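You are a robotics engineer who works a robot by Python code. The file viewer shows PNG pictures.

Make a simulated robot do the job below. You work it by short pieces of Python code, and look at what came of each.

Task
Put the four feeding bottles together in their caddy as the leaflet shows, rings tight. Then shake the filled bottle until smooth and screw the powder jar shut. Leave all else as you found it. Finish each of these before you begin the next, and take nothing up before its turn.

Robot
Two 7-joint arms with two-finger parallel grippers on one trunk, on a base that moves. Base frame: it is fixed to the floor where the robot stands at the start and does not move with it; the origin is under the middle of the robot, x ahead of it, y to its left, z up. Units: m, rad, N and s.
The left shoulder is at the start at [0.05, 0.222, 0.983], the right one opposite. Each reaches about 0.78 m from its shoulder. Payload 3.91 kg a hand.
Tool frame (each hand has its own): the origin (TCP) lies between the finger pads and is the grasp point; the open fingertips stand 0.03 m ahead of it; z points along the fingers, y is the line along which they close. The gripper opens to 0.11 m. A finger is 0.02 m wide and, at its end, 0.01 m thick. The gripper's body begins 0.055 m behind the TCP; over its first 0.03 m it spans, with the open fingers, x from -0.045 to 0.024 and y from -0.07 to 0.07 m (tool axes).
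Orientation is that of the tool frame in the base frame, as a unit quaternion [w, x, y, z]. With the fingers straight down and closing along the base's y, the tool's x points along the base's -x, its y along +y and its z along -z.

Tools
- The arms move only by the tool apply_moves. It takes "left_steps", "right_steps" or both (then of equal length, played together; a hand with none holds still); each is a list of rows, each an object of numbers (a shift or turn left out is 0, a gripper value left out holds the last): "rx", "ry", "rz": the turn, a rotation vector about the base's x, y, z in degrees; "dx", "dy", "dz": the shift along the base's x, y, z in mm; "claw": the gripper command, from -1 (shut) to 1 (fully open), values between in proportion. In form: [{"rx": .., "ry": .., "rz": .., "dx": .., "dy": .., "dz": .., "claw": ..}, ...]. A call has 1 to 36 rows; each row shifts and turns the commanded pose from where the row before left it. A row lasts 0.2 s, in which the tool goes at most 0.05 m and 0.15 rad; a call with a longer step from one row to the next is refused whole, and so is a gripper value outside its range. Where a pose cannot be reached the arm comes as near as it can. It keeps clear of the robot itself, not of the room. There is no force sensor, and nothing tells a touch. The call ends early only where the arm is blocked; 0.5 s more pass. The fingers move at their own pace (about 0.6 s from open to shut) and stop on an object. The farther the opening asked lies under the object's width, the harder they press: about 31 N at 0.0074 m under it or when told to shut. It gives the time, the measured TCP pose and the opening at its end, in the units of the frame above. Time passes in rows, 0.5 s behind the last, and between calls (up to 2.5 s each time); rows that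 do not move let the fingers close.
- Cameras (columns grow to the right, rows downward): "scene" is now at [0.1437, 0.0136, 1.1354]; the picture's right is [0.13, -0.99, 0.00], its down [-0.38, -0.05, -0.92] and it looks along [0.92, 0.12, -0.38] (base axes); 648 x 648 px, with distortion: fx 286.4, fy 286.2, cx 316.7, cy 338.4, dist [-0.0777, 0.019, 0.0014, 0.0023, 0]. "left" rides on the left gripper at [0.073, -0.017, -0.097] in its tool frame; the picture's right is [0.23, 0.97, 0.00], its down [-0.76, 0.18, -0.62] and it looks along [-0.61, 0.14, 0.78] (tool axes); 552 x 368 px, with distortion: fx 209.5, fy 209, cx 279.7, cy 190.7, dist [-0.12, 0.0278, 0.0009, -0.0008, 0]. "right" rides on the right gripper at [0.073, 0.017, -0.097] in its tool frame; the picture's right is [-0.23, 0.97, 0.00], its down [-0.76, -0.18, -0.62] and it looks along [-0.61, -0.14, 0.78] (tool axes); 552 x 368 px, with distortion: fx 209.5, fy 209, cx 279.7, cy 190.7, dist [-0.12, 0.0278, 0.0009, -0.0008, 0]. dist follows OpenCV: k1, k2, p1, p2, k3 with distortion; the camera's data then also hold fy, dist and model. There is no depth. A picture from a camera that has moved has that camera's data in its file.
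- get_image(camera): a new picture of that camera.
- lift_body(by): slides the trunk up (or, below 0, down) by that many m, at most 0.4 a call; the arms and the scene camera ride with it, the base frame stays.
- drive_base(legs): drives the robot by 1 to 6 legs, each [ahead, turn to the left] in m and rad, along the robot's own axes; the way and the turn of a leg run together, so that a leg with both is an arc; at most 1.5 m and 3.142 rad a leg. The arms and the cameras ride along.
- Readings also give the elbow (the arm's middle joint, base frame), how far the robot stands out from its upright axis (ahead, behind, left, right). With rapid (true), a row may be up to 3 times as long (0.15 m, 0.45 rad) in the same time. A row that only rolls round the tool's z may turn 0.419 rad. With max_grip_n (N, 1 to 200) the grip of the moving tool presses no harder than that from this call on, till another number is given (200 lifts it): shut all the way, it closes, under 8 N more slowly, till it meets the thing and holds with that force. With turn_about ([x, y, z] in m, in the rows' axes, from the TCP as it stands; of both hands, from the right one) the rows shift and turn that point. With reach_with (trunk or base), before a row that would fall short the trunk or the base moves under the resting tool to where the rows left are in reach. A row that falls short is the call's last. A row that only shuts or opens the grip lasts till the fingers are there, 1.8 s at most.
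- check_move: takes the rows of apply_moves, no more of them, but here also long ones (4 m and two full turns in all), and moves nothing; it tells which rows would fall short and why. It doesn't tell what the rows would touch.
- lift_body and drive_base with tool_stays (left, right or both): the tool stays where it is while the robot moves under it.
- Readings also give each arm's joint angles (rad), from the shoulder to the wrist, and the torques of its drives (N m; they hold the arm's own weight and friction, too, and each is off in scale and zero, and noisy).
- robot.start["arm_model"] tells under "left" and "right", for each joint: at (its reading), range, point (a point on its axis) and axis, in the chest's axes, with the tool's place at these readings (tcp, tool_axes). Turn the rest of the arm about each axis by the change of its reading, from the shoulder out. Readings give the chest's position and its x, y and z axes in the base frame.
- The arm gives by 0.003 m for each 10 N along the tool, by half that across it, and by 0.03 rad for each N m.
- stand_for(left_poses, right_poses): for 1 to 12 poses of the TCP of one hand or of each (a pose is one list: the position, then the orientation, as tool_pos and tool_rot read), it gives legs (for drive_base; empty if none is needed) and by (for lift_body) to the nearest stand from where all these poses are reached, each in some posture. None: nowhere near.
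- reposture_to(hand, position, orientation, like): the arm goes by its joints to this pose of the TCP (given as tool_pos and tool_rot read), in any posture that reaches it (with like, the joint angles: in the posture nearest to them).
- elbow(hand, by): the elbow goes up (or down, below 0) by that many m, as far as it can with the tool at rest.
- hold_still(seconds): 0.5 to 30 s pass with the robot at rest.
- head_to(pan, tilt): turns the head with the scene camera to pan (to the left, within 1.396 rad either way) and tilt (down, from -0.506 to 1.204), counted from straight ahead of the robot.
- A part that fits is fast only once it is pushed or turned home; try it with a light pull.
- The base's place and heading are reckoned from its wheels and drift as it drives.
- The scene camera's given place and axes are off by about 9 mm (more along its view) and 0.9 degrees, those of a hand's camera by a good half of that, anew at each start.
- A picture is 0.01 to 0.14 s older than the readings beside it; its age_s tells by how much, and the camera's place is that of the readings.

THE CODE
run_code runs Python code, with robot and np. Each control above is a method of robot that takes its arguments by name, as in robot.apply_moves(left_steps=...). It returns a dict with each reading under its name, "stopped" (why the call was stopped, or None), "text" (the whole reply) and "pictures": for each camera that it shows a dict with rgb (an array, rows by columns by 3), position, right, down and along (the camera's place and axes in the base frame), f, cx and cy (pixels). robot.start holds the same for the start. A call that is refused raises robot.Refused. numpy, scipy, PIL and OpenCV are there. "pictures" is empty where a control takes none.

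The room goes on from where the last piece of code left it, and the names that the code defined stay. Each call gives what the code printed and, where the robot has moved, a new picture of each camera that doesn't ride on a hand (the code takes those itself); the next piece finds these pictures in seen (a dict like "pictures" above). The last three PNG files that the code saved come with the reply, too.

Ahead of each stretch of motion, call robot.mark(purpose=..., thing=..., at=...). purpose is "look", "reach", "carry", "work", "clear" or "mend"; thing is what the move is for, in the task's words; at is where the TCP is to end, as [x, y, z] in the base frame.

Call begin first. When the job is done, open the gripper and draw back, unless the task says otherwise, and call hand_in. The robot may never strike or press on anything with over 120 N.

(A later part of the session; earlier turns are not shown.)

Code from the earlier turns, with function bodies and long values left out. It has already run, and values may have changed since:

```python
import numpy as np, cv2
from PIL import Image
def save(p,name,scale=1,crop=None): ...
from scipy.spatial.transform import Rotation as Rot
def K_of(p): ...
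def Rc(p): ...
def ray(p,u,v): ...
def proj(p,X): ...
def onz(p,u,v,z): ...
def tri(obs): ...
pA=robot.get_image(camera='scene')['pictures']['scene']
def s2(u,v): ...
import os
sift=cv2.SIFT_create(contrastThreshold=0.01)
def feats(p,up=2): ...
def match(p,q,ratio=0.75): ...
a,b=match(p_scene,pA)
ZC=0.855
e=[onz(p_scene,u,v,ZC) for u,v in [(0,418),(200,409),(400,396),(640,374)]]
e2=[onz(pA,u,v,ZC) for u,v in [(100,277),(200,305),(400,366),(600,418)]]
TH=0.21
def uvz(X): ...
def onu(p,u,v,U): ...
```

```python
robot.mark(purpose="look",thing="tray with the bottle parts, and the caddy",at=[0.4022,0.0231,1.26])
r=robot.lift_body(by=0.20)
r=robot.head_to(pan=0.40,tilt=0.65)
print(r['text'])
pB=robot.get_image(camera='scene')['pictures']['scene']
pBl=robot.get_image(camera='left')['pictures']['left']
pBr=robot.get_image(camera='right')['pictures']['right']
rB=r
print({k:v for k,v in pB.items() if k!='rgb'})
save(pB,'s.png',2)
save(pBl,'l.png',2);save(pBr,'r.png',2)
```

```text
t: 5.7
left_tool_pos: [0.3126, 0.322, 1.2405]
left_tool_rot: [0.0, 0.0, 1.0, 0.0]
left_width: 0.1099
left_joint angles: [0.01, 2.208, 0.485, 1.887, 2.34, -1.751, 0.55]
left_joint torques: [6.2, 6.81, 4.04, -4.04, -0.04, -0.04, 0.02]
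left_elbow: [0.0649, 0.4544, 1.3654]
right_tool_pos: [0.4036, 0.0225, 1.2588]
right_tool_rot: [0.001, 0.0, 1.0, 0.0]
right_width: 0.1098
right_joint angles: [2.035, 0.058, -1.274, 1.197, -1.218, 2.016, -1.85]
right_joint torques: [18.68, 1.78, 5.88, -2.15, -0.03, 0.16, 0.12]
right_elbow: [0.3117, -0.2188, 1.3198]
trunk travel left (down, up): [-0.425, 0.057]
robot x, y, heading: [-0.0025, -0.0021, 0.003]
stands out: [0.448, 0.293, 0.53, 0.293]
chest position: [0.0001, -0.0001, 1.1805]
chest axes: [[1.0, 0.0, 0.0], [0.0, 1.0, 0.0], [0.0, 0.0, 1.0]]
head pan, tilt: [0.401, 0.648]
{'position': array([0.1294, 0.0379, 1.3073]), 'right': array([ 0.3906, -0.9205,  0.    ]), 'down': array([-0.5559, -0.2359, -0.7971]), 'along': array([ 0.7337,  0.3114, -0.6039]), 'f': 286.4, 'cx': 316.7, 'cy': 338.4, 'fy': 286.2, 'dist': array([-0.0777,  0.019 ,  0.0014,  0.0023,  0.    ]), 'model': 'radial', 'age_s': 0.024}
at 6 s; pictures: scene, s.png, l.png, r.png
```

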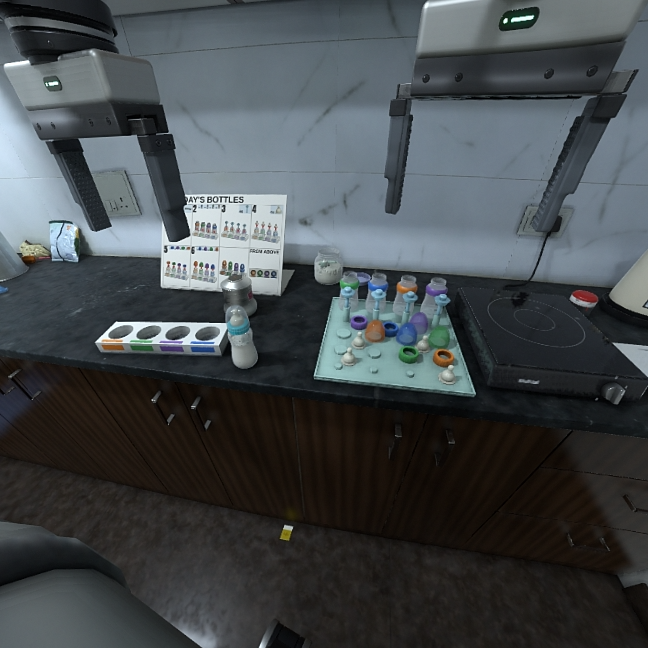

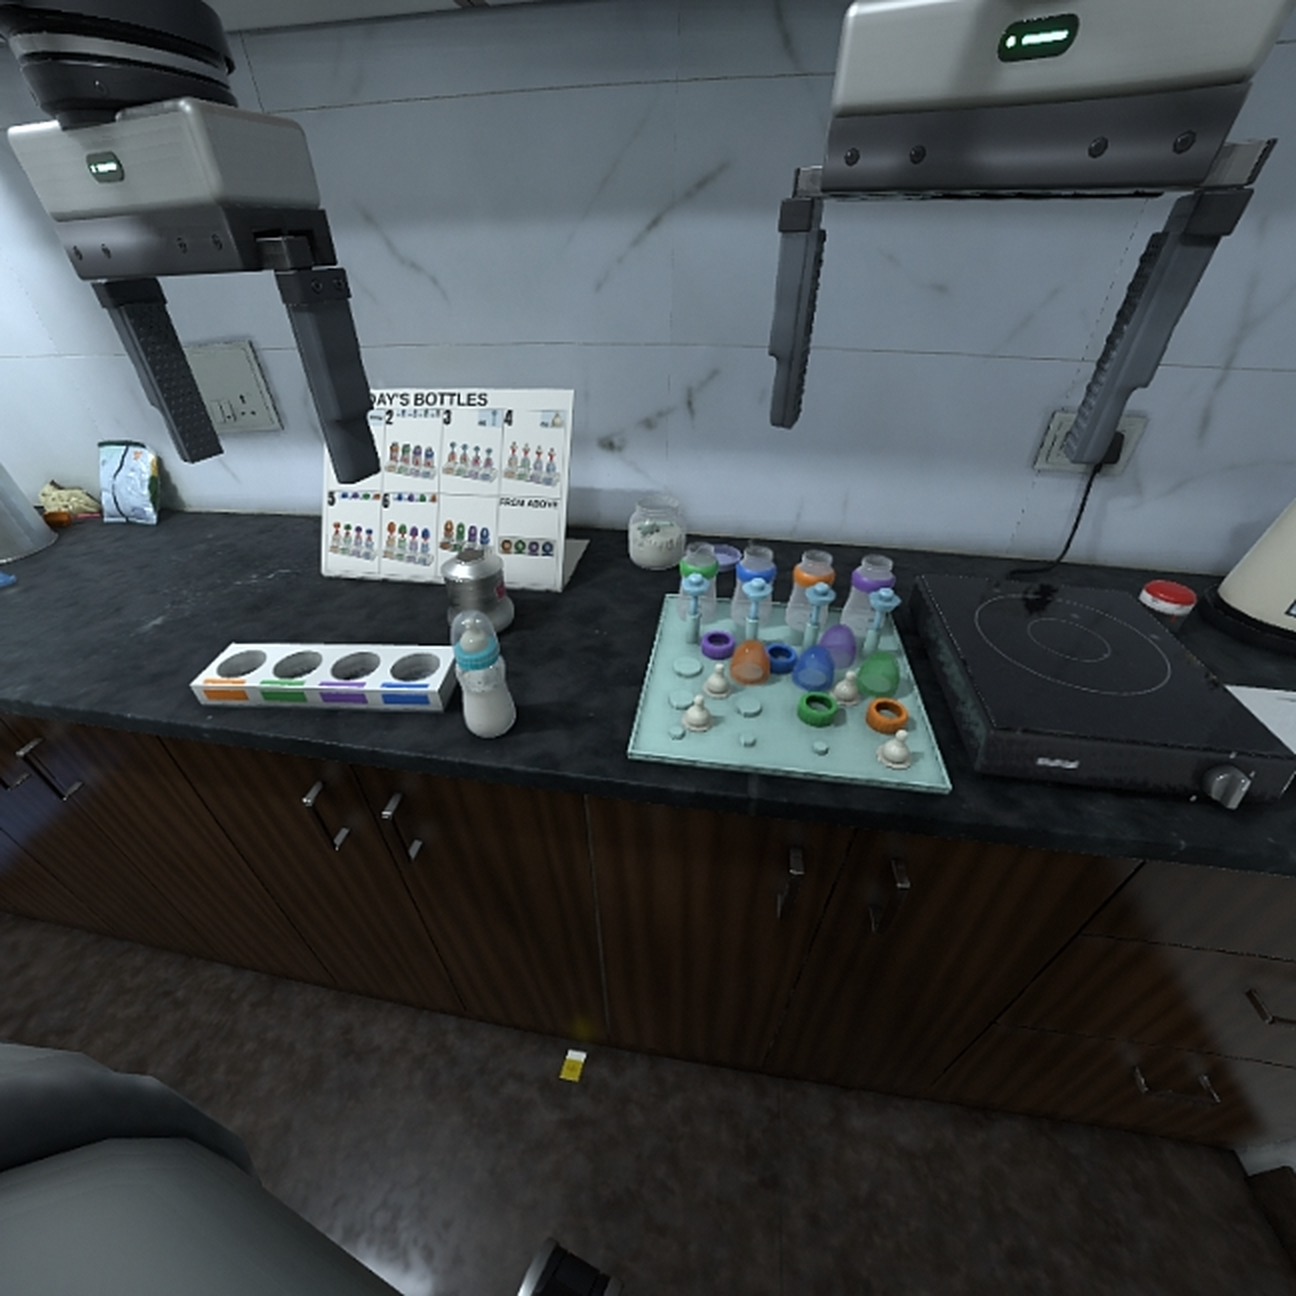

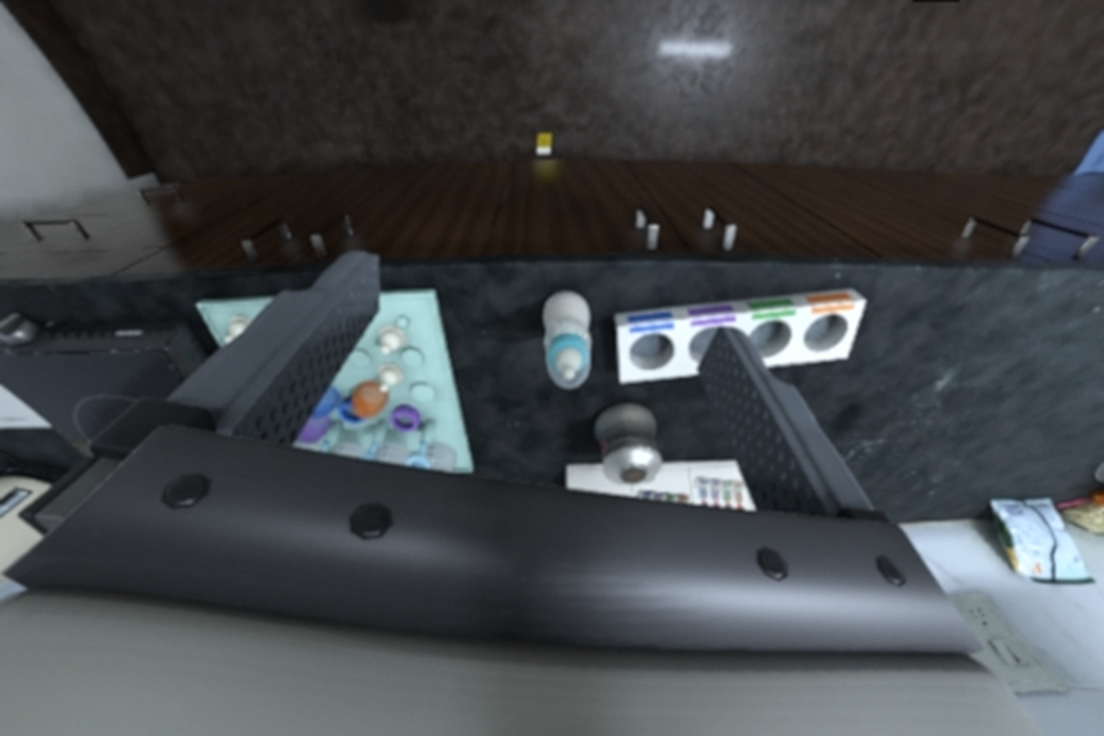

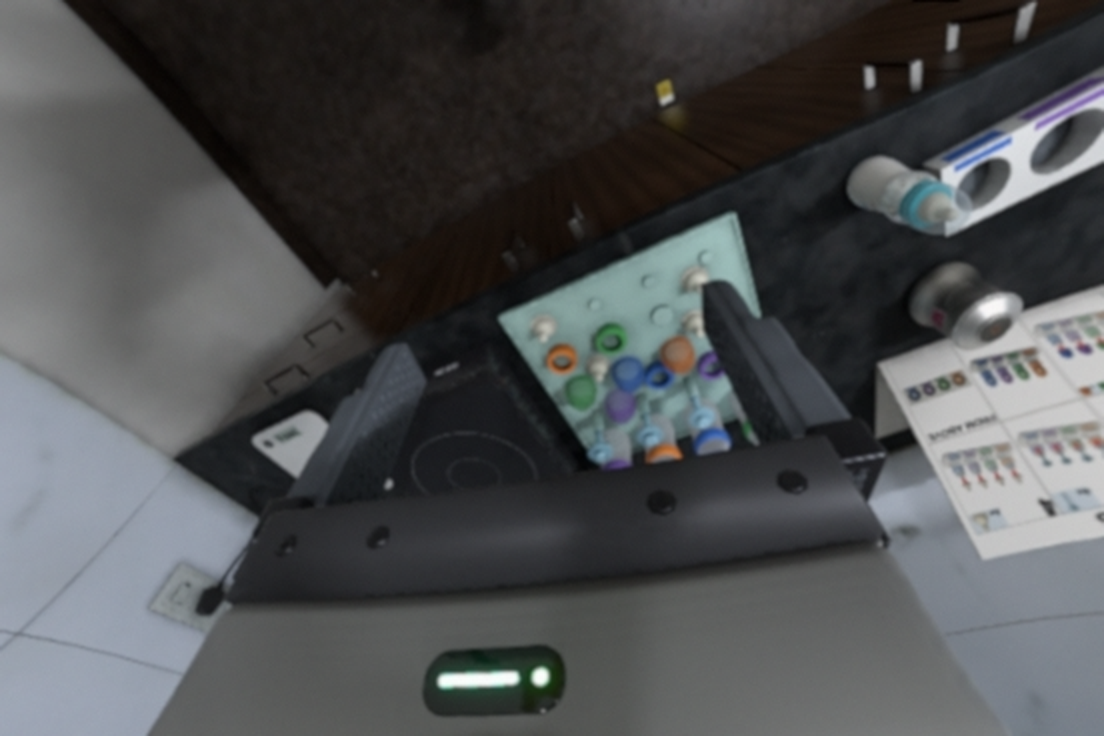

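```python
def grab(cam,n=4):
    ps=[robot.get_image(camera=cam)['pictures'][cam] for i in range(n)]
    p=dict(ps[-1]); st=np.stack([q['rgb'].astype(np.float32) for q in ps])
    p['rgb']=np.clip(st.mean(0)+0.5,0,255).astype(np.uint8); p['noise']=float(st.std(0).mean())
    return p
pB=grab('scene',6); print(pB['noise'])
from PIL import ImageDraw
def zoom(p,name,crop,scale,pts=None,lines=None,grid=10,gamma=1.0):
    a=p['rgb']
    if gamma!=1: a=(255*(a/255.)**gamma).astype(np.uint8)
    im=Image.fromarray(a).crop(crop); im=im.resize((int(im.width*scale),int(im.height*scale)),Image.BICUBIC)
    d=ImageDraw.Draw(im)
    T=lambda q:((q[0]+0.5-crop[0])*scale,(q[1]+0.5-crop[1])*scale)
    if grid:
        for x in range((crop[0]//grid+1)*grid,crop[2],grid):
            X=T((x,0))[0]; d.line([(X,0),(X,6)],fill=(255,255,0)); d.text((X-8,7),str(x),fill=(255,255,0))
        for y in range((crop[1]//grid+1)*grid,crop[3],grid):
            Y=T((0,y))[1]; d.line([(0,Y),(6,Y)],fill=(255,255,0)); d.text((7,Y-5),str(y),fill=(255,255,0))
    for L in (lines or []):
        d.line([T(q) for q in L],fill=(255,0,0),width=1)
    for q in (pts if pts is not None else []):
        X,Y=T(q); d.line([(X-4,Y),(X+4,Y)],fill=(255,0,0)); d.line([(X,Y-4),(X,Y+4)],fill=(255,0,0))
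    im.save(name)
zoom(pB,'s.png',(305,240,485,405),6)
zoom(pB,'s2.png',(90,260,270,380),6)
zoom(pB,'s3.png',(150,185,300,305),7)
```

```text
0.6690441966056824
at 6 s; pictures: s.png, s2.png, s3.png
```

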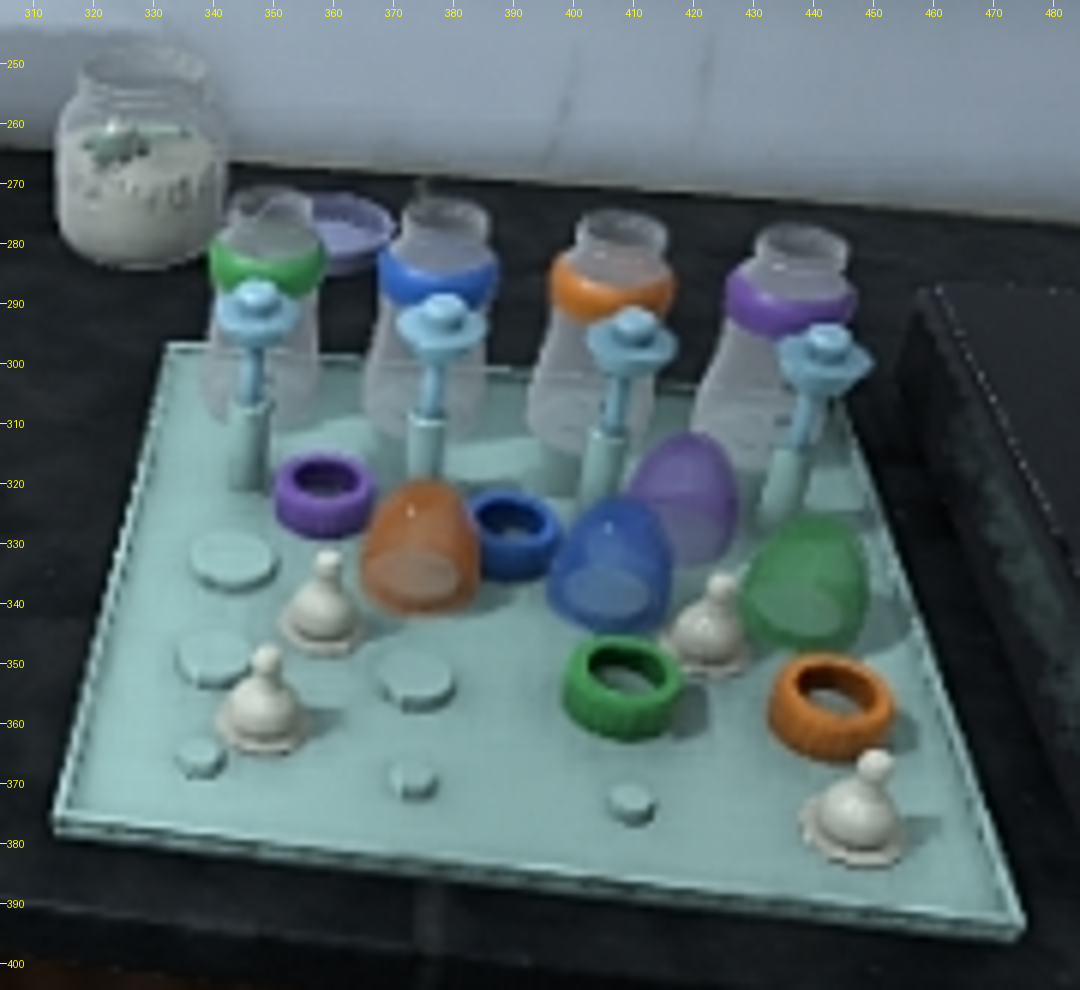

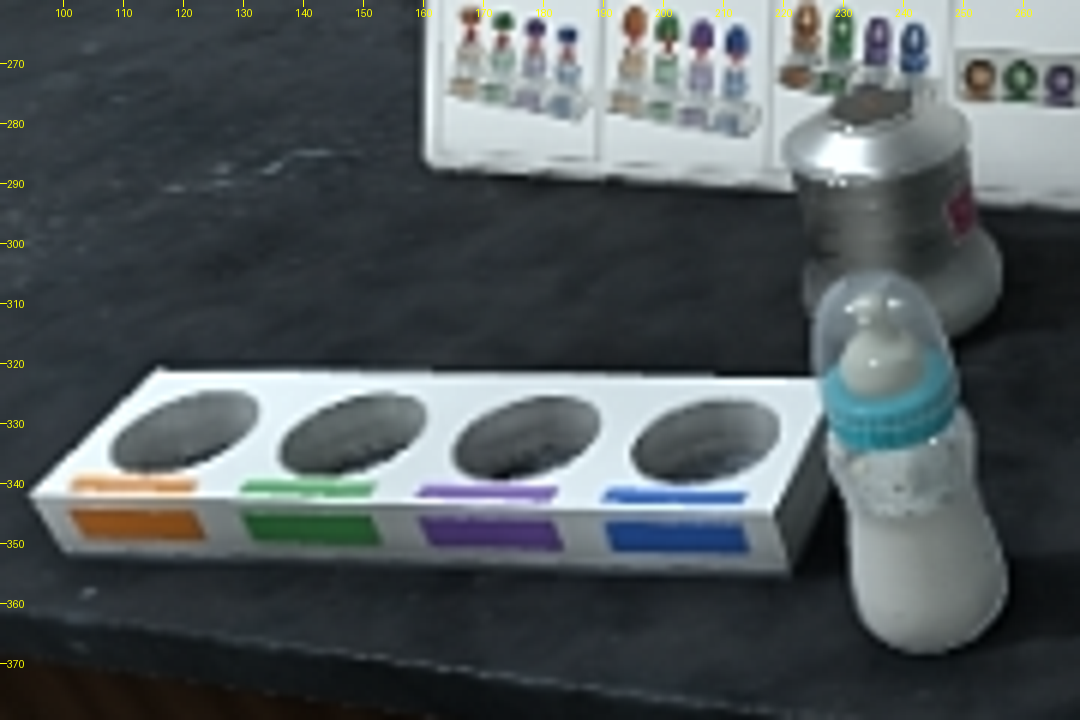

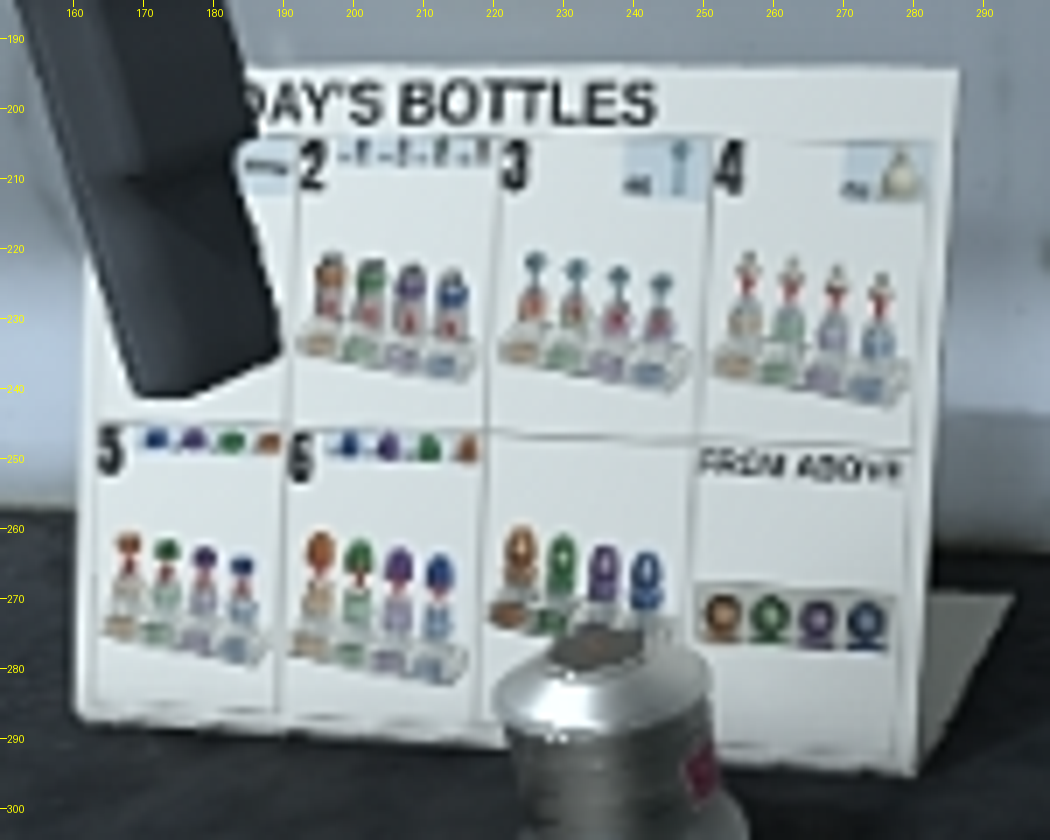

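```python
def Z(x,y,crop,s): return (crop[0]+x/s-0.5,crop[1]+y/s-0.5)
c0=(215,265);cA=(410,225);cB=(305,240)
P={
'vent1':[(240,158),(323,211),(257,291)],
'vent2':[(409,151),(538,238),(444,303)],
'vent3':[(578,147),(772,271),(635,316)],
'vent4':[(743,144),(1036,306),(829,335)],
'teat1':[(279,444),(315,526),(266,660)],
'teat2':[(332,374),(384,465),(328,563)],
'teat3':[(696,350),(880,555),(722,586)],
'teat4':[(860,444),(1144,740),(876,766)],
'ringP':[(328,335),(366,422),(326,474)],
'ringG':[(624,421),(750,610),(626,661)],
'ringO':[(812,413),(1050,676),(835,682)],
'ringB':[(497,342),(580,478),(510,513)],
'botG':[(255,110),(342,160),(274,203)],
'botB':[(418,105),(536,184),(447,213)],
'botO':[(560,100),(760,214),(622,226)],
'botP':[(710,97),(987,243),(803,241)],
'jar':[(137,67),(197,95),(144,65)],
'trayFL':[(70,622),(55,635),(56,818)],
'trayBL':[(180,279),(194,326),(168,345)],
}
W={}
TH=0.22
for k,(a,b,c) in P.items():
    X,res=tri([(p_scene,*Z(*a,c0,5)),(pA,*Z(*b,cA,5)),(pB,*Z(*c,cB,6))]);W[k]=X
    print(k,X,uvz(X),res)
cC=(90,260);cA2=(185,170)
for k,(a,b) in dict(hO=((170,565),(185,432)),hG=((297,581),(353,435)),hP=((436,600),(527,438)),hB=((585,622),(706,442)),cFRt=((635,669),(775,512)),cFRb=((634,738),(792,575)),cFLt=((46,582),(30,494)),cBLt=((164,532),(160,369)),filltop=((775,398),(880,280))).items():
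    X,res=tri([(pA,*Z(*a,cA2,5)),(pB,*Z(*b,cC,6))]);W[k]=X
    print(k,X,uvz(X),res)
for k,c in dict(capO=(420,575),capB=(608,590),capG=(797,608),capP=(680,530),lid=(340,245)).items():
    X=onz(pB,*Z(*c,cB,6),0.865);W[k]=X;print(k,X,uvz(X))
for k,c in dict(filled=(928,600),steel=(905,290)).items():
    X=onz(pB,*Z(*c,cC,6),0.86);W[k]=X;print(k,X,uvz(X))
for uv in [(150,376),(300,388),(500,413)]: print(uvz(onz(pB,*uv,0.853)))
```

```text
vent1 [0.7494 0.219  0.9799] [0.7792 0.0502 0.9799] [0.003, 0.0037, 0.0012]
vent2 [0.7676 0.1446 0.9809] [ 0.7806 -0.0264  0.9809] [0.0024, 0.0029, 0.0009]
vent3 [0.7904 0.0701 0.9796] [ 0.7867 -0.1041  0.9796] [0.0026, 0.0027, 0.0008]
vent4 [ 0.8036 -0.0053  0.9808] [ 0.7831 -0.1805  0.9808] [0.0029, 0.0027, 0.0008]
teat1 [0.6048 0.163  0.9093] [0.6258 0.0271 0.9093] [0.0025, 0.0027, 0.0009]
teat2 [0.6674 0.1583 0.9124] [0.6858 0.0088 0.9124] [0.0023, 0.0028, 0.0008]
teat3 [0.7143 0.012  0.9114] [ 0.6997 -0.1442  0.9114] [0.0027, 0.0019, 0.0011]
teat4 [ 0.6307 -0.0493  0.9098] [ 0.6048 -0.1857  0.9098] [0.0025, 0.0016, 0.0011]
ringP [0.7547 0.1834 0.8952] [0.7765 0.0142 0.8952] [0.0027, 0.0036, 0.0011]
ringG [0.6742 0.04   0.8953] [ 0.6667 -0.1081  0.8953] [0.0029, 0.0025, 0.0011]
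ringO [ 0.6918 -0.0365  0.8954] [ 0.6672 -0.1866  0.8954] [0.0027, 0.0012, 0.0017]
ringB [0.7573 0.103  0.8945] [ 0.7615 -0.0648  0.8945] [0.0023, 0.0035, 0.0013]
botG [0.8211 0.234  0.9867] [0.8524 0.0492 0.9867] [0.0035, 0.0035, 0.001]
botB [0.8462 0.1595 0.9853] [ 0.8606 -0.0291  0.9853] [0.0062, 0.0045, 0.0024]
botO [0.856  0.0843 0.9876] [ 0.8538 -0.1046  0.9876] [0.0019, 0.0005, 0.0023]
botP [0.8764 0.0102 0.9869] [ 0.8575 -0.1813  0.9869] [0.0027, 0.0013, 0.0015]
jar [0.9844 0.3589 0.9774] [1.039  0.1355 0.9774] [0.0028, 0.003, 0.0005]
trayFL [0.5293 0.2157 0.8767] [0.5636 0.095  0.8767] [0.0022, 0.0037, 0.0015]
trayBL [0.8505 0.2918 0.887 ] [0.8937 0.0991 0.887 ] [0.0035, 0.0036, 0.0009]
hO [0.4413 0.6927 0.9167] [0.5818 0.5797 0.9167] [0.003, 0.003]
hG [0.4678 0.6241 0.9168] [0.5927 0.5069 0.9168] [0.0029, 0.0029]
hP [0.4957 0.557  0.9156] [0.6053 0.4354 0.9156] [0.0028, 0.0028]
hB [0.5238 0.4903 0.9137] [0.6182 0.3641 0.9137] [0.003, 0.003]
cFRt [0.4985 0.436  0.9139] [0.5816 0.3167 0.9139] [0.0031, 0.0031]
cFRb [0.4967 0.4345 0.8849] [0.5796 0.3157 0.8849] [0.0036, 0.0036]
cFLt [0.3872 0.7134 0.9173] [0.5336 0.6117 0.9173] [0.0025, 0.0025]
cBLt [0.4688 0.7459 0.9168] [0.6202 0.6256 0.9168] [0.0033, 0.0033]
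filltop [0.5007 0.3693 1.0279] [0.5692 0.2511 1.0279] [0.0053, 0.0053]
capO [0.7377 0.1329 0.865 ] [ 0.7489 -0.0313  0.865 ]
capB [0.7589 0.0555 0.865 ] [ 0.7527 -0.1115  0.865 ]
capG [ 0.778  -0.0218  0.865 ] [ 0.7545 -0.1911  0.865 ]
capP [0.8177 0.0324 0.865 ] [ 0.8051 -0.1469  0.865 ]
lid [1.0394 0.2544 0.865 ] [1.0699 0.0215 0.865 ]
filled [0.5294 0.3946 0.86  ] [0.6028 0.2696 0.86  ]
steel [0.724  0.5426 0.86  ] [0.8249 0.3715 0.86  ]
[0.515  0.4683 0.853 ]
[0.5447 0.1204 0.853 ]
[ 0.5477 -0.2878  0.853 ]
at 6 s; pictures: none, as the robot has not moved
```

```python
from scipy.optimize import least_squares
AM=robot.start['arm_model']
def rotm(ax,a):
    x,y,z=ax;c=np.cos(a);s=np.sin(a);C=1-c
    return np.array([[c+x*x*C,x*y*C-z*s,x*z*C+y*s],[y*x*C+z*s,c+y*y*C,y*z*C-x*s],[z*x*C-y*s,z*y*C+x*s,c+z*z*C]])
class Arm:
    def __init__(s,m):
        s.at=np.array(m['at']);s.rng=np.array(m['range']);s.pt=np.array(m['point']);s.ax=np.array(m['axis']);s.ax/=np.linalg.norm(s.ax,axis=1)[:,None]
        s.tcp=np.array(m['tcp']);s.R=np.array(m['tool_axes']).T
    def fk(s,q,full=False):
        R=np.eye(3);t=np.zeros(3);P=[];A=[]
        for i in range(7):
            P.append(R@s.pt[i]+t);A.append(R@s.ax[i])
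            Ri=rotm(s.ax[i],q[i]-s.at[i]);ti=s.pt[i]-Ri@s.pt[i]
            t=R@ti+t;R=R@Ri
        if full: return R@s.tcp+t,R@s.R,np.array(P),np.array(A)
        return R@s.tcp+t,R@s.R
    def ik(s,p,R,q0,iters=60,center=0.0):
        q=np.array(q0,float)
        mid=s.rng.mean(1);half=(s.rng[:,1]-s.rng[:,0])/2
        for it in range(iters):
            x,Rx,P,A=s.fk(q,True)
            e=np.r_[p-x,0.2*Rot.from_matrix(R@Rx.T).as_rotvec()]
            J=np.vstack([np.cross(A,x-P).T,0.2*A.T])
            Ji=J.T@np.linalg.inv(J@J.T+1e-4*np.eye(6))
            dq=Ji@e
            if center and it<iters-10:
                g=-((q-mid)/half)**5/half; dq+=center*(np.eye(7)-Ji@J)@g
            n=np.abs(dq).max()
            if n>0.3:dq*=0.3/n
            q=np.clip(q+dq,s.rng[:,0],s.rng[:,1])
            if not center and np.linalg.norm(e)<1e-5:break
        x,Rx=s.fk(q)
        return q,np.linalg.norm(np.r_[p-x,0.2*Rot.from_matrix(R@Rx.T).as_rotvec()])
    def margin(s,q): return np.minimum(q-s.rng[:,0],s.rng[:,1]-q)
ARM={h:Arm(AM[h]) for h in ['left','right']}
print(ARM['right'].fk(rB['right_joint angles']), rB['right_tool_pos']-np.array(rB['chest position']))
def Rz(a): return rotm([0,0,1],a)
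R_DOWN=np.diag([-1.,1,-1])
def down(yaw): return Rz(yaw)@R_DOWN   # yaw: direction the camera looks (horizontal)
def horiz(yaw,pitch=0):  # fingers along heading yaw, pitched down; camera on top
    return Rz(yaw)@rotm([0,1,0],pitch)@np.array([[0,0,1.],[0,-1,0],[1,0,0]])
print(np.linalg.det(horiz(0)))
# wrist distances for stands in counter frame
tg={'botG':(0.855,0.049,1.0),'botP':(0.857,-0.181,1.0),'teat4':(0.605,-0.186,0.91),'capP':(0.79,-0.147,0.92),'hO':(0.582,0.58,1.0),'hB':(0.618,0.364,1.0),'hOup':(0.582,0.58,1.12),'jar':(1.04,0.135,1.0),'lid':(1.05,0.02,0.91)}
for ub in [0.18,0.21]:
  for vb in [0.2,0.25,0.3]:
    for hd in [0.5,0.7,0.9]:
        sh=np.array([ub,vb,1.16])+Rz(hd)@[0.05,-0.222,0]
        print(ub,vb,hd,{k:round(float(np.linalg.norm(np.array(v)+[0,0,0.19]-sh)),2) for k,v in tg.items()})
```

```text
(array([0.4031, 0.0213, 0.0788]), array([[-1.    ,  0.0013, -0.0007],
       [ 0.0013,  1.    , -0.0008],
       [ 0.0007, -0.0008, -1.    ]])) [0.4035 0.0226 0.0783]
1.0
0.18 0.2 0.5 {'botG': 0.53, 'botP': 0.57, 'teat4': 0.35, 'capP': 0.49, 'hO': 0.61, 'hB': 0.44, 'hOup': 0.62, 'jar': 0.72, 'lid': 0.72}
0.18 0.2 0.7 {'botG': 0.49, 'botP': 0.55, 'teat4': 0.35, 'capP': 0.48, 'hO': 0.56, 'hB': 0.4, 'hOup': 0.58, 'jar': 0.68, 'lid': 0.69}
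0.18 0.2 0.9 {'botG': 0.47, 'botP': 0.55, 'teat4': 0.37, 'capP': 0.48, 'hO': 0.52, 'hB': 0.35, 'hOup': 0.54, 'jar': 0.66, 'lid': 0.67}
0.18 0.25 0.5 {'botG': 0.53, 'botP': 0.59, 'teat4': 0.39, 'capP': 0.51, 'hO': 0.56, 'hB': 0.41, 'hOup': 0.58, 'jar': 0.71, 'lid': 0.72}
0.18 0.25 0.7 {'botG': 0.5, 'botP': 0.58, 'teat4': 0.39, 'capP': 0.5, 'hO': 0.52, 'hB': 0.36, 'hOup': 0.54, 'jar': 0.68, 'lid': 0.7}
0.18 0.25 0.9 {'botG': 0.48, 'botP': 0.58, 'teat4': 0.41, 'capP': 0.51, 'hO': 0.47, 'hB': 0.32, 'hOup': 0.5, 'jar': 0.66, 'lid': 0.68}
0.18 0.3 0.5 {'botG': 0.53, 'botP': 0.61, 'teat4': 0.42, 'capP': 0.54, 'hO': 0.52, 'hB': 0.37, 'hOup': 0.54, 'jar': 0.71, 'lid': 0.73}
0.18 0.3 0.7 {'botG': 0.51, 'botP': 0.6, 'teat4': 0.43, 'capP': 0.53, 'hO': 0.47, 'hB': 0.33, 'hOup': 0.5, 'jar': 0.68, 'lid': 0.71}
0.18 0.3 0.9 {'botG': 0.49, 'botP': 0.61, 'teat4': 0.45, 'capP': 0.54, 'hO': 0.43, 'hB': 0.29, 'hOup': 0.45, 'jar': 0.66, 'lid': 0.69}
0.21 0.2 0.5 {'botG': 0.5, 'botP': 0.54, 'teat4': 0.33, 'capP': 0.47, 'hO': 0.59, 'hB': 0.42, 'hOup': 0.61, 'jar': 0.69, 'lid': 0.69}
0.21 0.2 0.7 {'botG': 0.46, 'botP': 0.53, 'teat4': 0.33, 'capP': 0.45, 'hO': 0.55, 'hB': 0.38, 'hOup': 0.57, 'jar': 0.65, 'lid': 0.66}
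0.21 0.2 0.9 {'botG': 0.44, 'botP': 0.53, 'teat4': 0.35, 'capP': 0.45, 'hO': 0.51, 'hB': 0.33, 'hOup': 0.53, 'jar': 0.63, 'lid': 0.64}
0.21 0.25 0.5 {'botG': 0.5, 'botP': 0.56, 'teat4': 0.37, 'capP': 0.49, 'hO': 0.55, 'hB': 0.39, 'hOup': 0.57, 'jar': 0.68, 'lid': 0.69}
0.21 0.25 0.7 {'botG': 0.47, 'botP': 0.55, 'teat4': 0.37, 'capP': 0.48, 'hO': 0.51, 'hB': 0.34, 'hOup': 0.53, 'jar': 0.65, 'lid': 0.67}
0.21 0.25 0.9 {'botG': 0.45, 'botP': 0.55, 'teat4': 0.39, 'capP': 0.48, 'hO': 0.46, 'hB': 0.3, 'hOup': 0.48, 'jar': 0.63, 'lid': 0.65}
0.21 0.3 0.5 {'botG': 0.5, 'botP': 0.59, 'teat4': 0.4, 'capP': 0.51, 'hO': 0.5, 'hB': 0.35, 'hOup': 0.52, 'jar': 0.68, 'lid': 0.7}
0.21 0.3 0.7 {'botG': 0.48, 'botP': 0.58, 'teat4': 0.41, 'capP': 0.51, 'hO': 0.46, 'hB': 0.3, 'hOup': 0.48, 'jar': 0.65, 'lid': 0.68}
0.21 0.3 0.9 {'botG': 0.47, 'botP': 0.59, 'teat4': 0.44, 'capP': 0.51, 'hO': 0.42, 'hB': 0.26, 'hOup': 0.44, 'jar': 0.63, 'lid': 0.66}
at 6 s; pictures: none, as the robot has not moved
```

```python
robot.mark(purpose="look",thing="floor between base and counter",at=list(rB['right_tool_pos']))
r=robot.head_to(pan=0.0,tilt=1.15)
pC=grab('scene',2)
L=[proj(pC,[[0.293*np.cos(a),0.293*np.sin(a),z] for a in np.linspace(-2,2,60)]) for z in (0.0,0.3)]
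zoom(pC,'s.png',(0,0,648,648),2,lines=L,grid=50,gamma=0.7)
```

```text
at 7 s; pictures: scene, s.png
```

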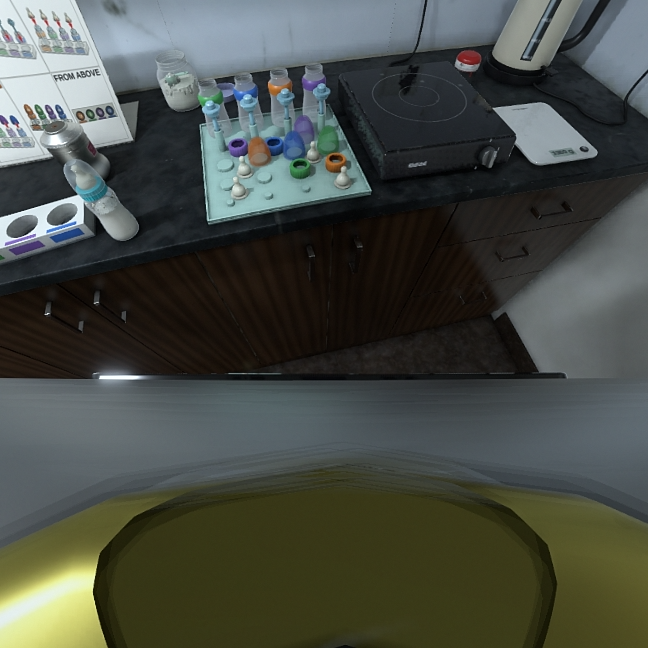

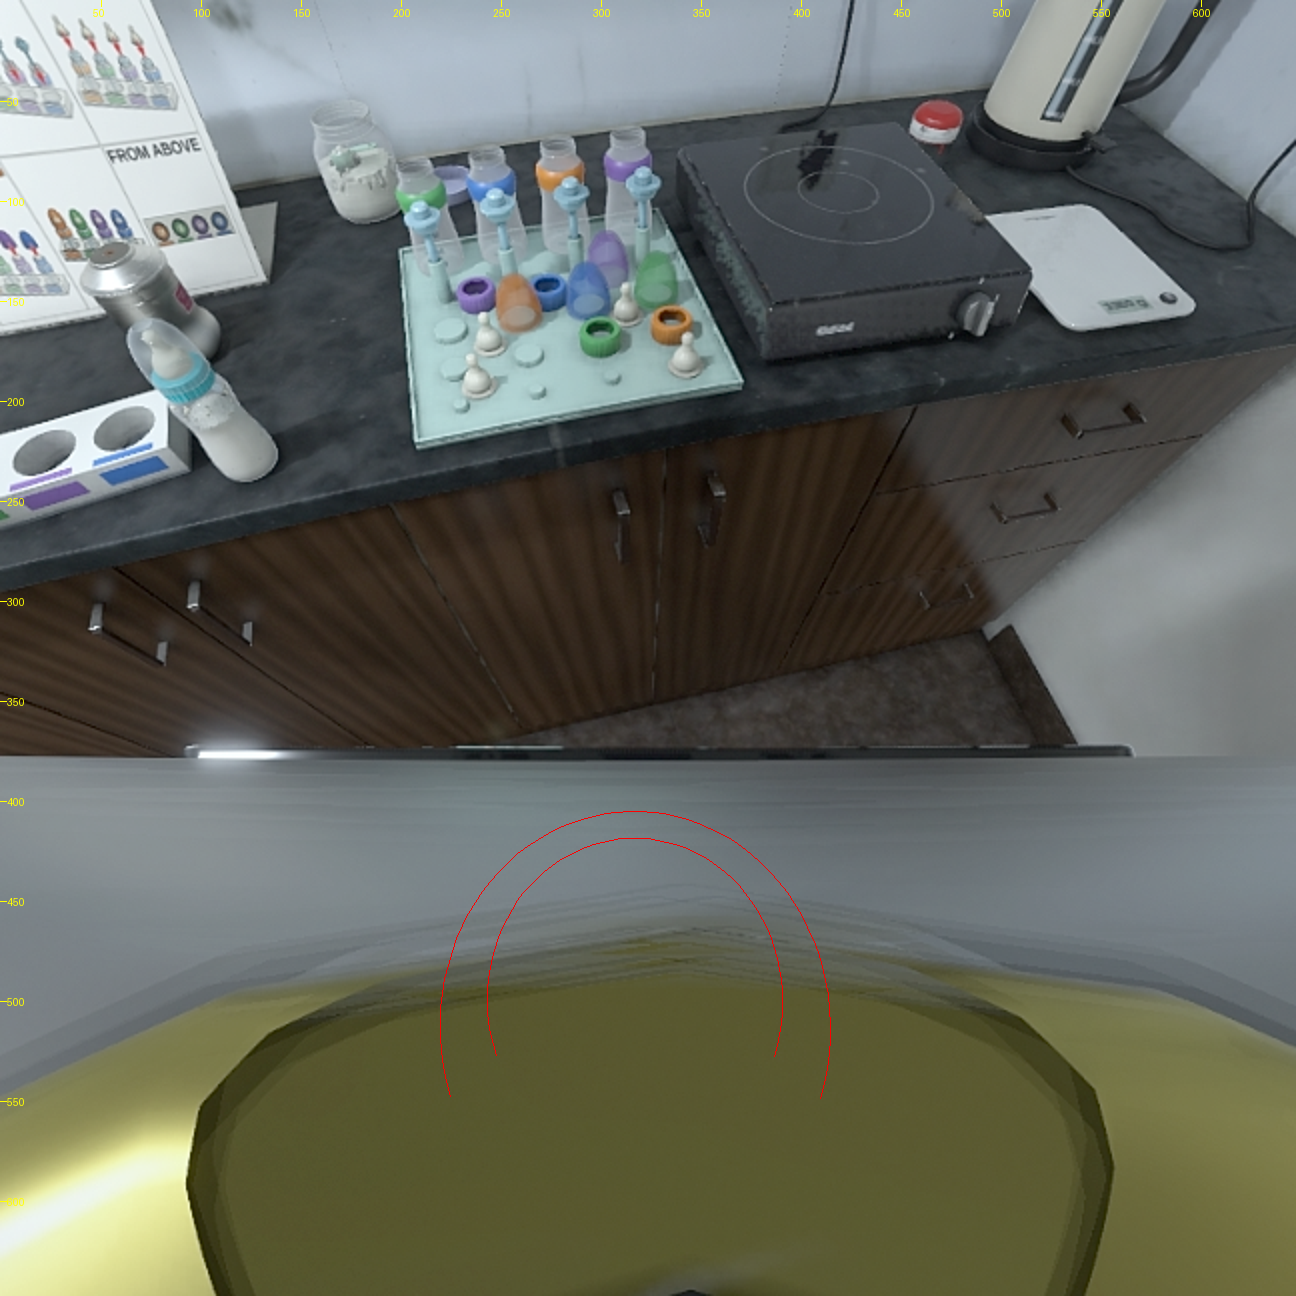

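```python
print(onz(pB,283,625,0.0),onz(pB,283,625,0.3),onz(p_left,215,3,0.0),onz(p_right,213,5,0.0))
print(tri([(p_left,215,3),(p_right,213,5),(pB,283,635)]))
# floor line of cabinets
for uv in [(330,353),(400,336),(485,317)]: print(uvz(onz(pC,*uv,0.0)))
for uv in [(230,507),(305,523),(380,535)]: print(uvz(onz(pB,*uv,0.0)))
rng_=np.random.default_rng(0)
def best_ik(h,p,R,seeds=6,q0=None):
    A=ARM[h];out=[]
    for i in range(seeds):
        s=q0 if (i==0 and q0 is not None) else rng_.uniform(A.rng[:,0],A.rng[:,1])*0.7
        q,e=A.ik(p,R,s,iters=80,center=0.3)
        if e<1e-3: out.append((A.margin(q).min(),q))
    out.sort(key=lambda t:-t[0]);return out
def tochest(st,X,R):
    ub,vb,hd,zc=st
    return Rz(-hd)@(np.array(X)-[ub,vb,zc]),Rz(-hd)@R
st=(0.20,0.20,0.8,1.16)
qR=np.array(rB['right_joint angles']);qL=np.array(rB['left_joint angles'])
for k,X in tg.items():
    for yaw in [0,0.8]:
        q,e=ARM['right'].ik(*tochest(st,X,down(yaw)),qR,iters=100,center=0.3)
        print(k,yaw,q.round(2),round(e,4),ARM['right'].margin(q).min().round(2),ARM['right'].fk(q,True)[2][3].round(2))
for k,X in dict(hO=(0.582,0.58,0.94),hB=(0.618,0.364,0.94),hOb=(0.50,0.57,0.94),hBb=(0.53,0.35,0.94)).items():
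  for pit in [0,0.3]:
    o=best_ik('left',*tochest(st,X,horiz(0.165,pit)),q0=qL)
    print(k,pit,[(round(m,2),q.round(2),ARM['left'].fk(q,True)[2][3].round(2)) for m,q in o[:2]])
```

```text
[0.2114 0.198  0.    ] [0.1926 0.1613 0.3   ] [0.1796 0.0039 0.    ] [ 0.1429 -0.2169  0.    ]
(array([0.2081, 0.0713, 0.651 ]), [0.1013, 0.1473, 0.0636])
[ 0.5696 -0.1912  0.    ]
[ 0.5817 -0.5463  0.    ]
[ 0.5884 -1.0156  0.    ]
[0.5745 0.4727 0.    ]
[0.5754 0.1402 0.    ]
[ 0.5847 -0.1671  0.    ]
botG 0 [ 1.32  1.58 -1.23  1.46 -1.58  1.67 -2.46] 0.0 0.34 [ 0.07 -0.52  0.  ]
botG 0.8 [ 1.29  1.58 -1.2   1.46 -1.58  1.66 -3.  ] 0.0524 0.0 [ 0.07 -0.52  0.  ]
botP 0 [ 1.13  1.83 -1.23  1.   -1.43  1.56 -3.  ] 0.0297 0.0 [ 0.   -0.51  0.03]
botP 0.8 [ 1.34  1.82 -1.33  1.01 -1.53  1.61 -3.  ] 0.1882 0.0 [-0.   -0.52  0.02]
teat4 0 [ 1.01  2.56 -1.83  2.02 -1.33  0.87 -3.  ] 0.0061 0.0 [-0.15 -0.4   0.12]
teat4 0.8 [ 1.31  2.57 -1.81  2.03 -1.53  1.15 -3.  ] 0.1447 0.0 [-0.18 -0.4   0.06]
capP 0 [ 1.17  2.03 -1.58  1.48 -1.35  1.23 -2.93] 0.0 0.08 [-0.05 -0.5   0.04]
capP 0.8 [ 1.53  2.04 -1.72  1.48 -1.54  1.39 -3.  ] 0.1403 0.0 [-0.07 -0.5   0.  ]
hO 0 [ 1.72  0.07 -1.75  0.99 -1.35  1.51 -1.44] 0.0 0.47 [ 0.35 -0.22  0.04]
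hO 0.8 [ 1.71  0.07 -1.73  0.99 -1.37  1.52 -2.24] 0.0 0.47 [ 0.35 -0.22  0.04]
hB 0 [ 1.82  0.84 -1.77  1.95 -1.42  1.5  -1.25] 0.0 0.51 [ 0.26 -0.43  0.05]
hB 0.8 [ 1.81  0.84 -1.76  1.95 -1.43  1.51 -2.05] 0.0 0.5 [ 0.26 -0.43  0.05]
hOup 0 [ 1.96 -0.01 -1.79  0.81 -1.14  1.69 -1.54] 0.0 0.32 [ 0.33 -0.2   0.11]
hOup 0.8 [ 1.94 -0.   -1.75  0.81 -1.18  1.7  -2.34] 0.0 0.31 [ 0.33 -0.2   0.11]
jar 0 [ 1.61  0.9  -1.46  0.37 -1.71  1.57 -2.86] 0.0538 0.15 [ 0.25 -0.44  0.01]
jar 0.8 [ 1.64  0.74 -1.48  0.03 -1.69  1.57 -3.  ] 0.1771 0.0 [ 0.28 -0.41  0.02]
lid 0 [ 1.37  1.05 -1.31  0.33 -1.7   1.45 -2.88] 0.0764 0.12 [ 0.21 -0.47 -0.03]
lid 0.8 [ 1.43  0.91 -1.26  0.04 -1.78  1.44 -3.  ] 0.2134 0.0 [ 0.25 -0.44 -0.02]
hO 0 [(np.float64(0.82), array([ 0.56,  0.42, -0.99,  1.69, -0.61, -0.32, -1.86]), array([ 0.21,  0.33, -0.23])), (np.float64(0.56), array([ 0.83,  0.53, -1.36,  1.69,  2.3 ,  0.51,  1.8 ]), array([ 0.25,  0.35, -0.18]))]
hO 0.3 [(np.float64(0.73), array([ 1.05,  0.55, -1.47,  1.78, -0.07, -0.62, -1.86]), array([ 0.28,  0.36, -0.13])), (np.float64(0.73), array([ 1.12,  0.56, -1.57,  1.78, -0.11, -0.62, -1.74]), array([ 0.29,  0.36, -0.11]))]
hB 0 [(np.float64(0.45), array([ 0.73,  0.05, -1.55,  1.67, -0.8 , -0.96, -1.64]), array([ 0.25,  0.22, -0.22])), (np.float64(0.44), array([ 0.82,  0.04, -1.63,  1.67, -0.76, -1.02, -1.57]), array([ 0.27,  0.22, -0.21]))]
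hB 0.3 [(np.float64(0.42), array([ 0.96,  0.02, -1.61,  1.77, -0.25, -1.15, -1.79]), array([ 0.29,  0.21, -0.17])), (np.float64(0.42), array([ 0.82,  0.02, -1.49,  1.77, -0.29, -1.11, -1.95]), array([ 0.27,  0.21, -0.2 ]))]
hOb 0 [(np.float64(0.51), array([-0.03,  0.11, -0.31,  1.98, -2.32,  0.44, -0.68]), array([ 0.06,  0.25, -0.3 ])), (np.float64(0.49), array([-0.04,  0.09, -0.29,  1.98, -2.3 ,  0.46, -0.71]), array([ 0.06,  0.24, -0.3 ]))]
hOb 0.3 [(np.float64(0.15), array([ 0.09,  0.15, -0.36,  2.08, -2.71,  0.85, -0.22]), array([ 0.09,  0.26, -0.29])), (np.float64(0.15), array([ 0.09,  0.15, -0.36,  2.08, -2.71,  0.85, -0.21]), array([ 0.09,  0.26, -0.29]))]
hBb 0 [(np.float64(0.53), array([ 0.5 ,  0.22, -1.52,  1.99, -0.93, -1.01, -1.8 ]), array([ 0.19,  0.27, -0.26])), (np.float64(0.09), array([-0.48, -0.31, -0.71,  1.99,  0.21, -0.24,  2.4 ]), array([-0.07,  0.12, -0.25]))]
hBb 0.3 [(np.float64(0.42), array([ 0.65,  0.17, -1.52,  2.09, -0.43, -1.26, -2.01]), array([ 0.23,  0.25, -0.24])), (np.float64(0.06), array([-0.41, -0.34, -0.8 ,  2.09, -0.33, -0.71,  2.91]), array([-0.05,  0.11, -0.26]))]
at 7 s; pictures: none, as the robot has not moved
```

```python
def xyz(U): return Rz(TH)@np.array(U,float)
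goal=xyz([0.215,0.19,0]); x0,y0,h0=r['robot x, y, heading']
d=goal[:2]-[x0,y0]; a=np.arctan2(d[1],d[0]); print(goal,a,np.linalg.norm(d),TH+0.78)
robot.mark(purpose="reach",thing="feeding bottles on the tray (stand by the counter)",at=list(goal+Rz(TH+0.78)@[0.4036,0.0225,1.2588]))
turn2=TH+0.78-a
r=robot.drive_base(legs=[[0,float(a-h0-turn2*0)],[float(np.linalg.norm(d)),float(turn2)]])
print(r['text'])
r=robot.head_to(pan=-0.8,tilt=0.8)
rD=r
pD=grab('scene',4);pDl=grab('left',4);pDr=grab('right',4)
zoom(pD,'s.png',(0,0,648,648),2,grid=50)
save(pDl,'l.png',2);save(pDr,'r.png',2)
```

```text
[0.1684 0.2323 0.    ] 0.941017070125982 0.2900918115533622 1.0
t: 11.7
left_tool_pos: [0.0778, 0.6721, 1.2415]
left_tool_rot: [0.0, -0.47, 0.883, 0.0]
left_width: 0.1099
left_joint angles: [0.01, 2.208, 0.483, 1.887, 2.339, -1.751, 0.548]
left_joint torques: [6.12, 6.32, 4.06, -4.19, -0.04, -0.05, 0.01]
left_elbow: [-0.1711, 0.5442, 1.3662]
right_tool_pos: [0.375, 0.5791, 1.2598]
right_tool_rot: [0.0, -0.469, 0.883, 0.0]
right_width: 0.1098
right_joint angles: [2.035, 0.056, -1.274, 1.197, -1.218, 2.016, -1.85]
right_joint torques: [18.67, 2.1, 5.87, -2.18, -0.02, 0.15, 0.09]
right_elbow: [0.5277, 0.37, 1.3198]
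trunk travel left (down, up): [-0.423, 0.059]
robot x, y, heading: [0.1695, 0.2318, 0.976]
stands out: [0.448, 0.293, 0.531, 0.293]
chest position: [0.1681, 0.2329, 1.1803]
chest axes: [[0.5598, 0.8286, -0.0005], [-0.8286, 0.5598, -0.0001], [0.0002, 0.0004, 1.0]]
head pan, tilt: [0.002, 1.148]
at 13 s; pictures: scene, s.png, l.png, r.png
```

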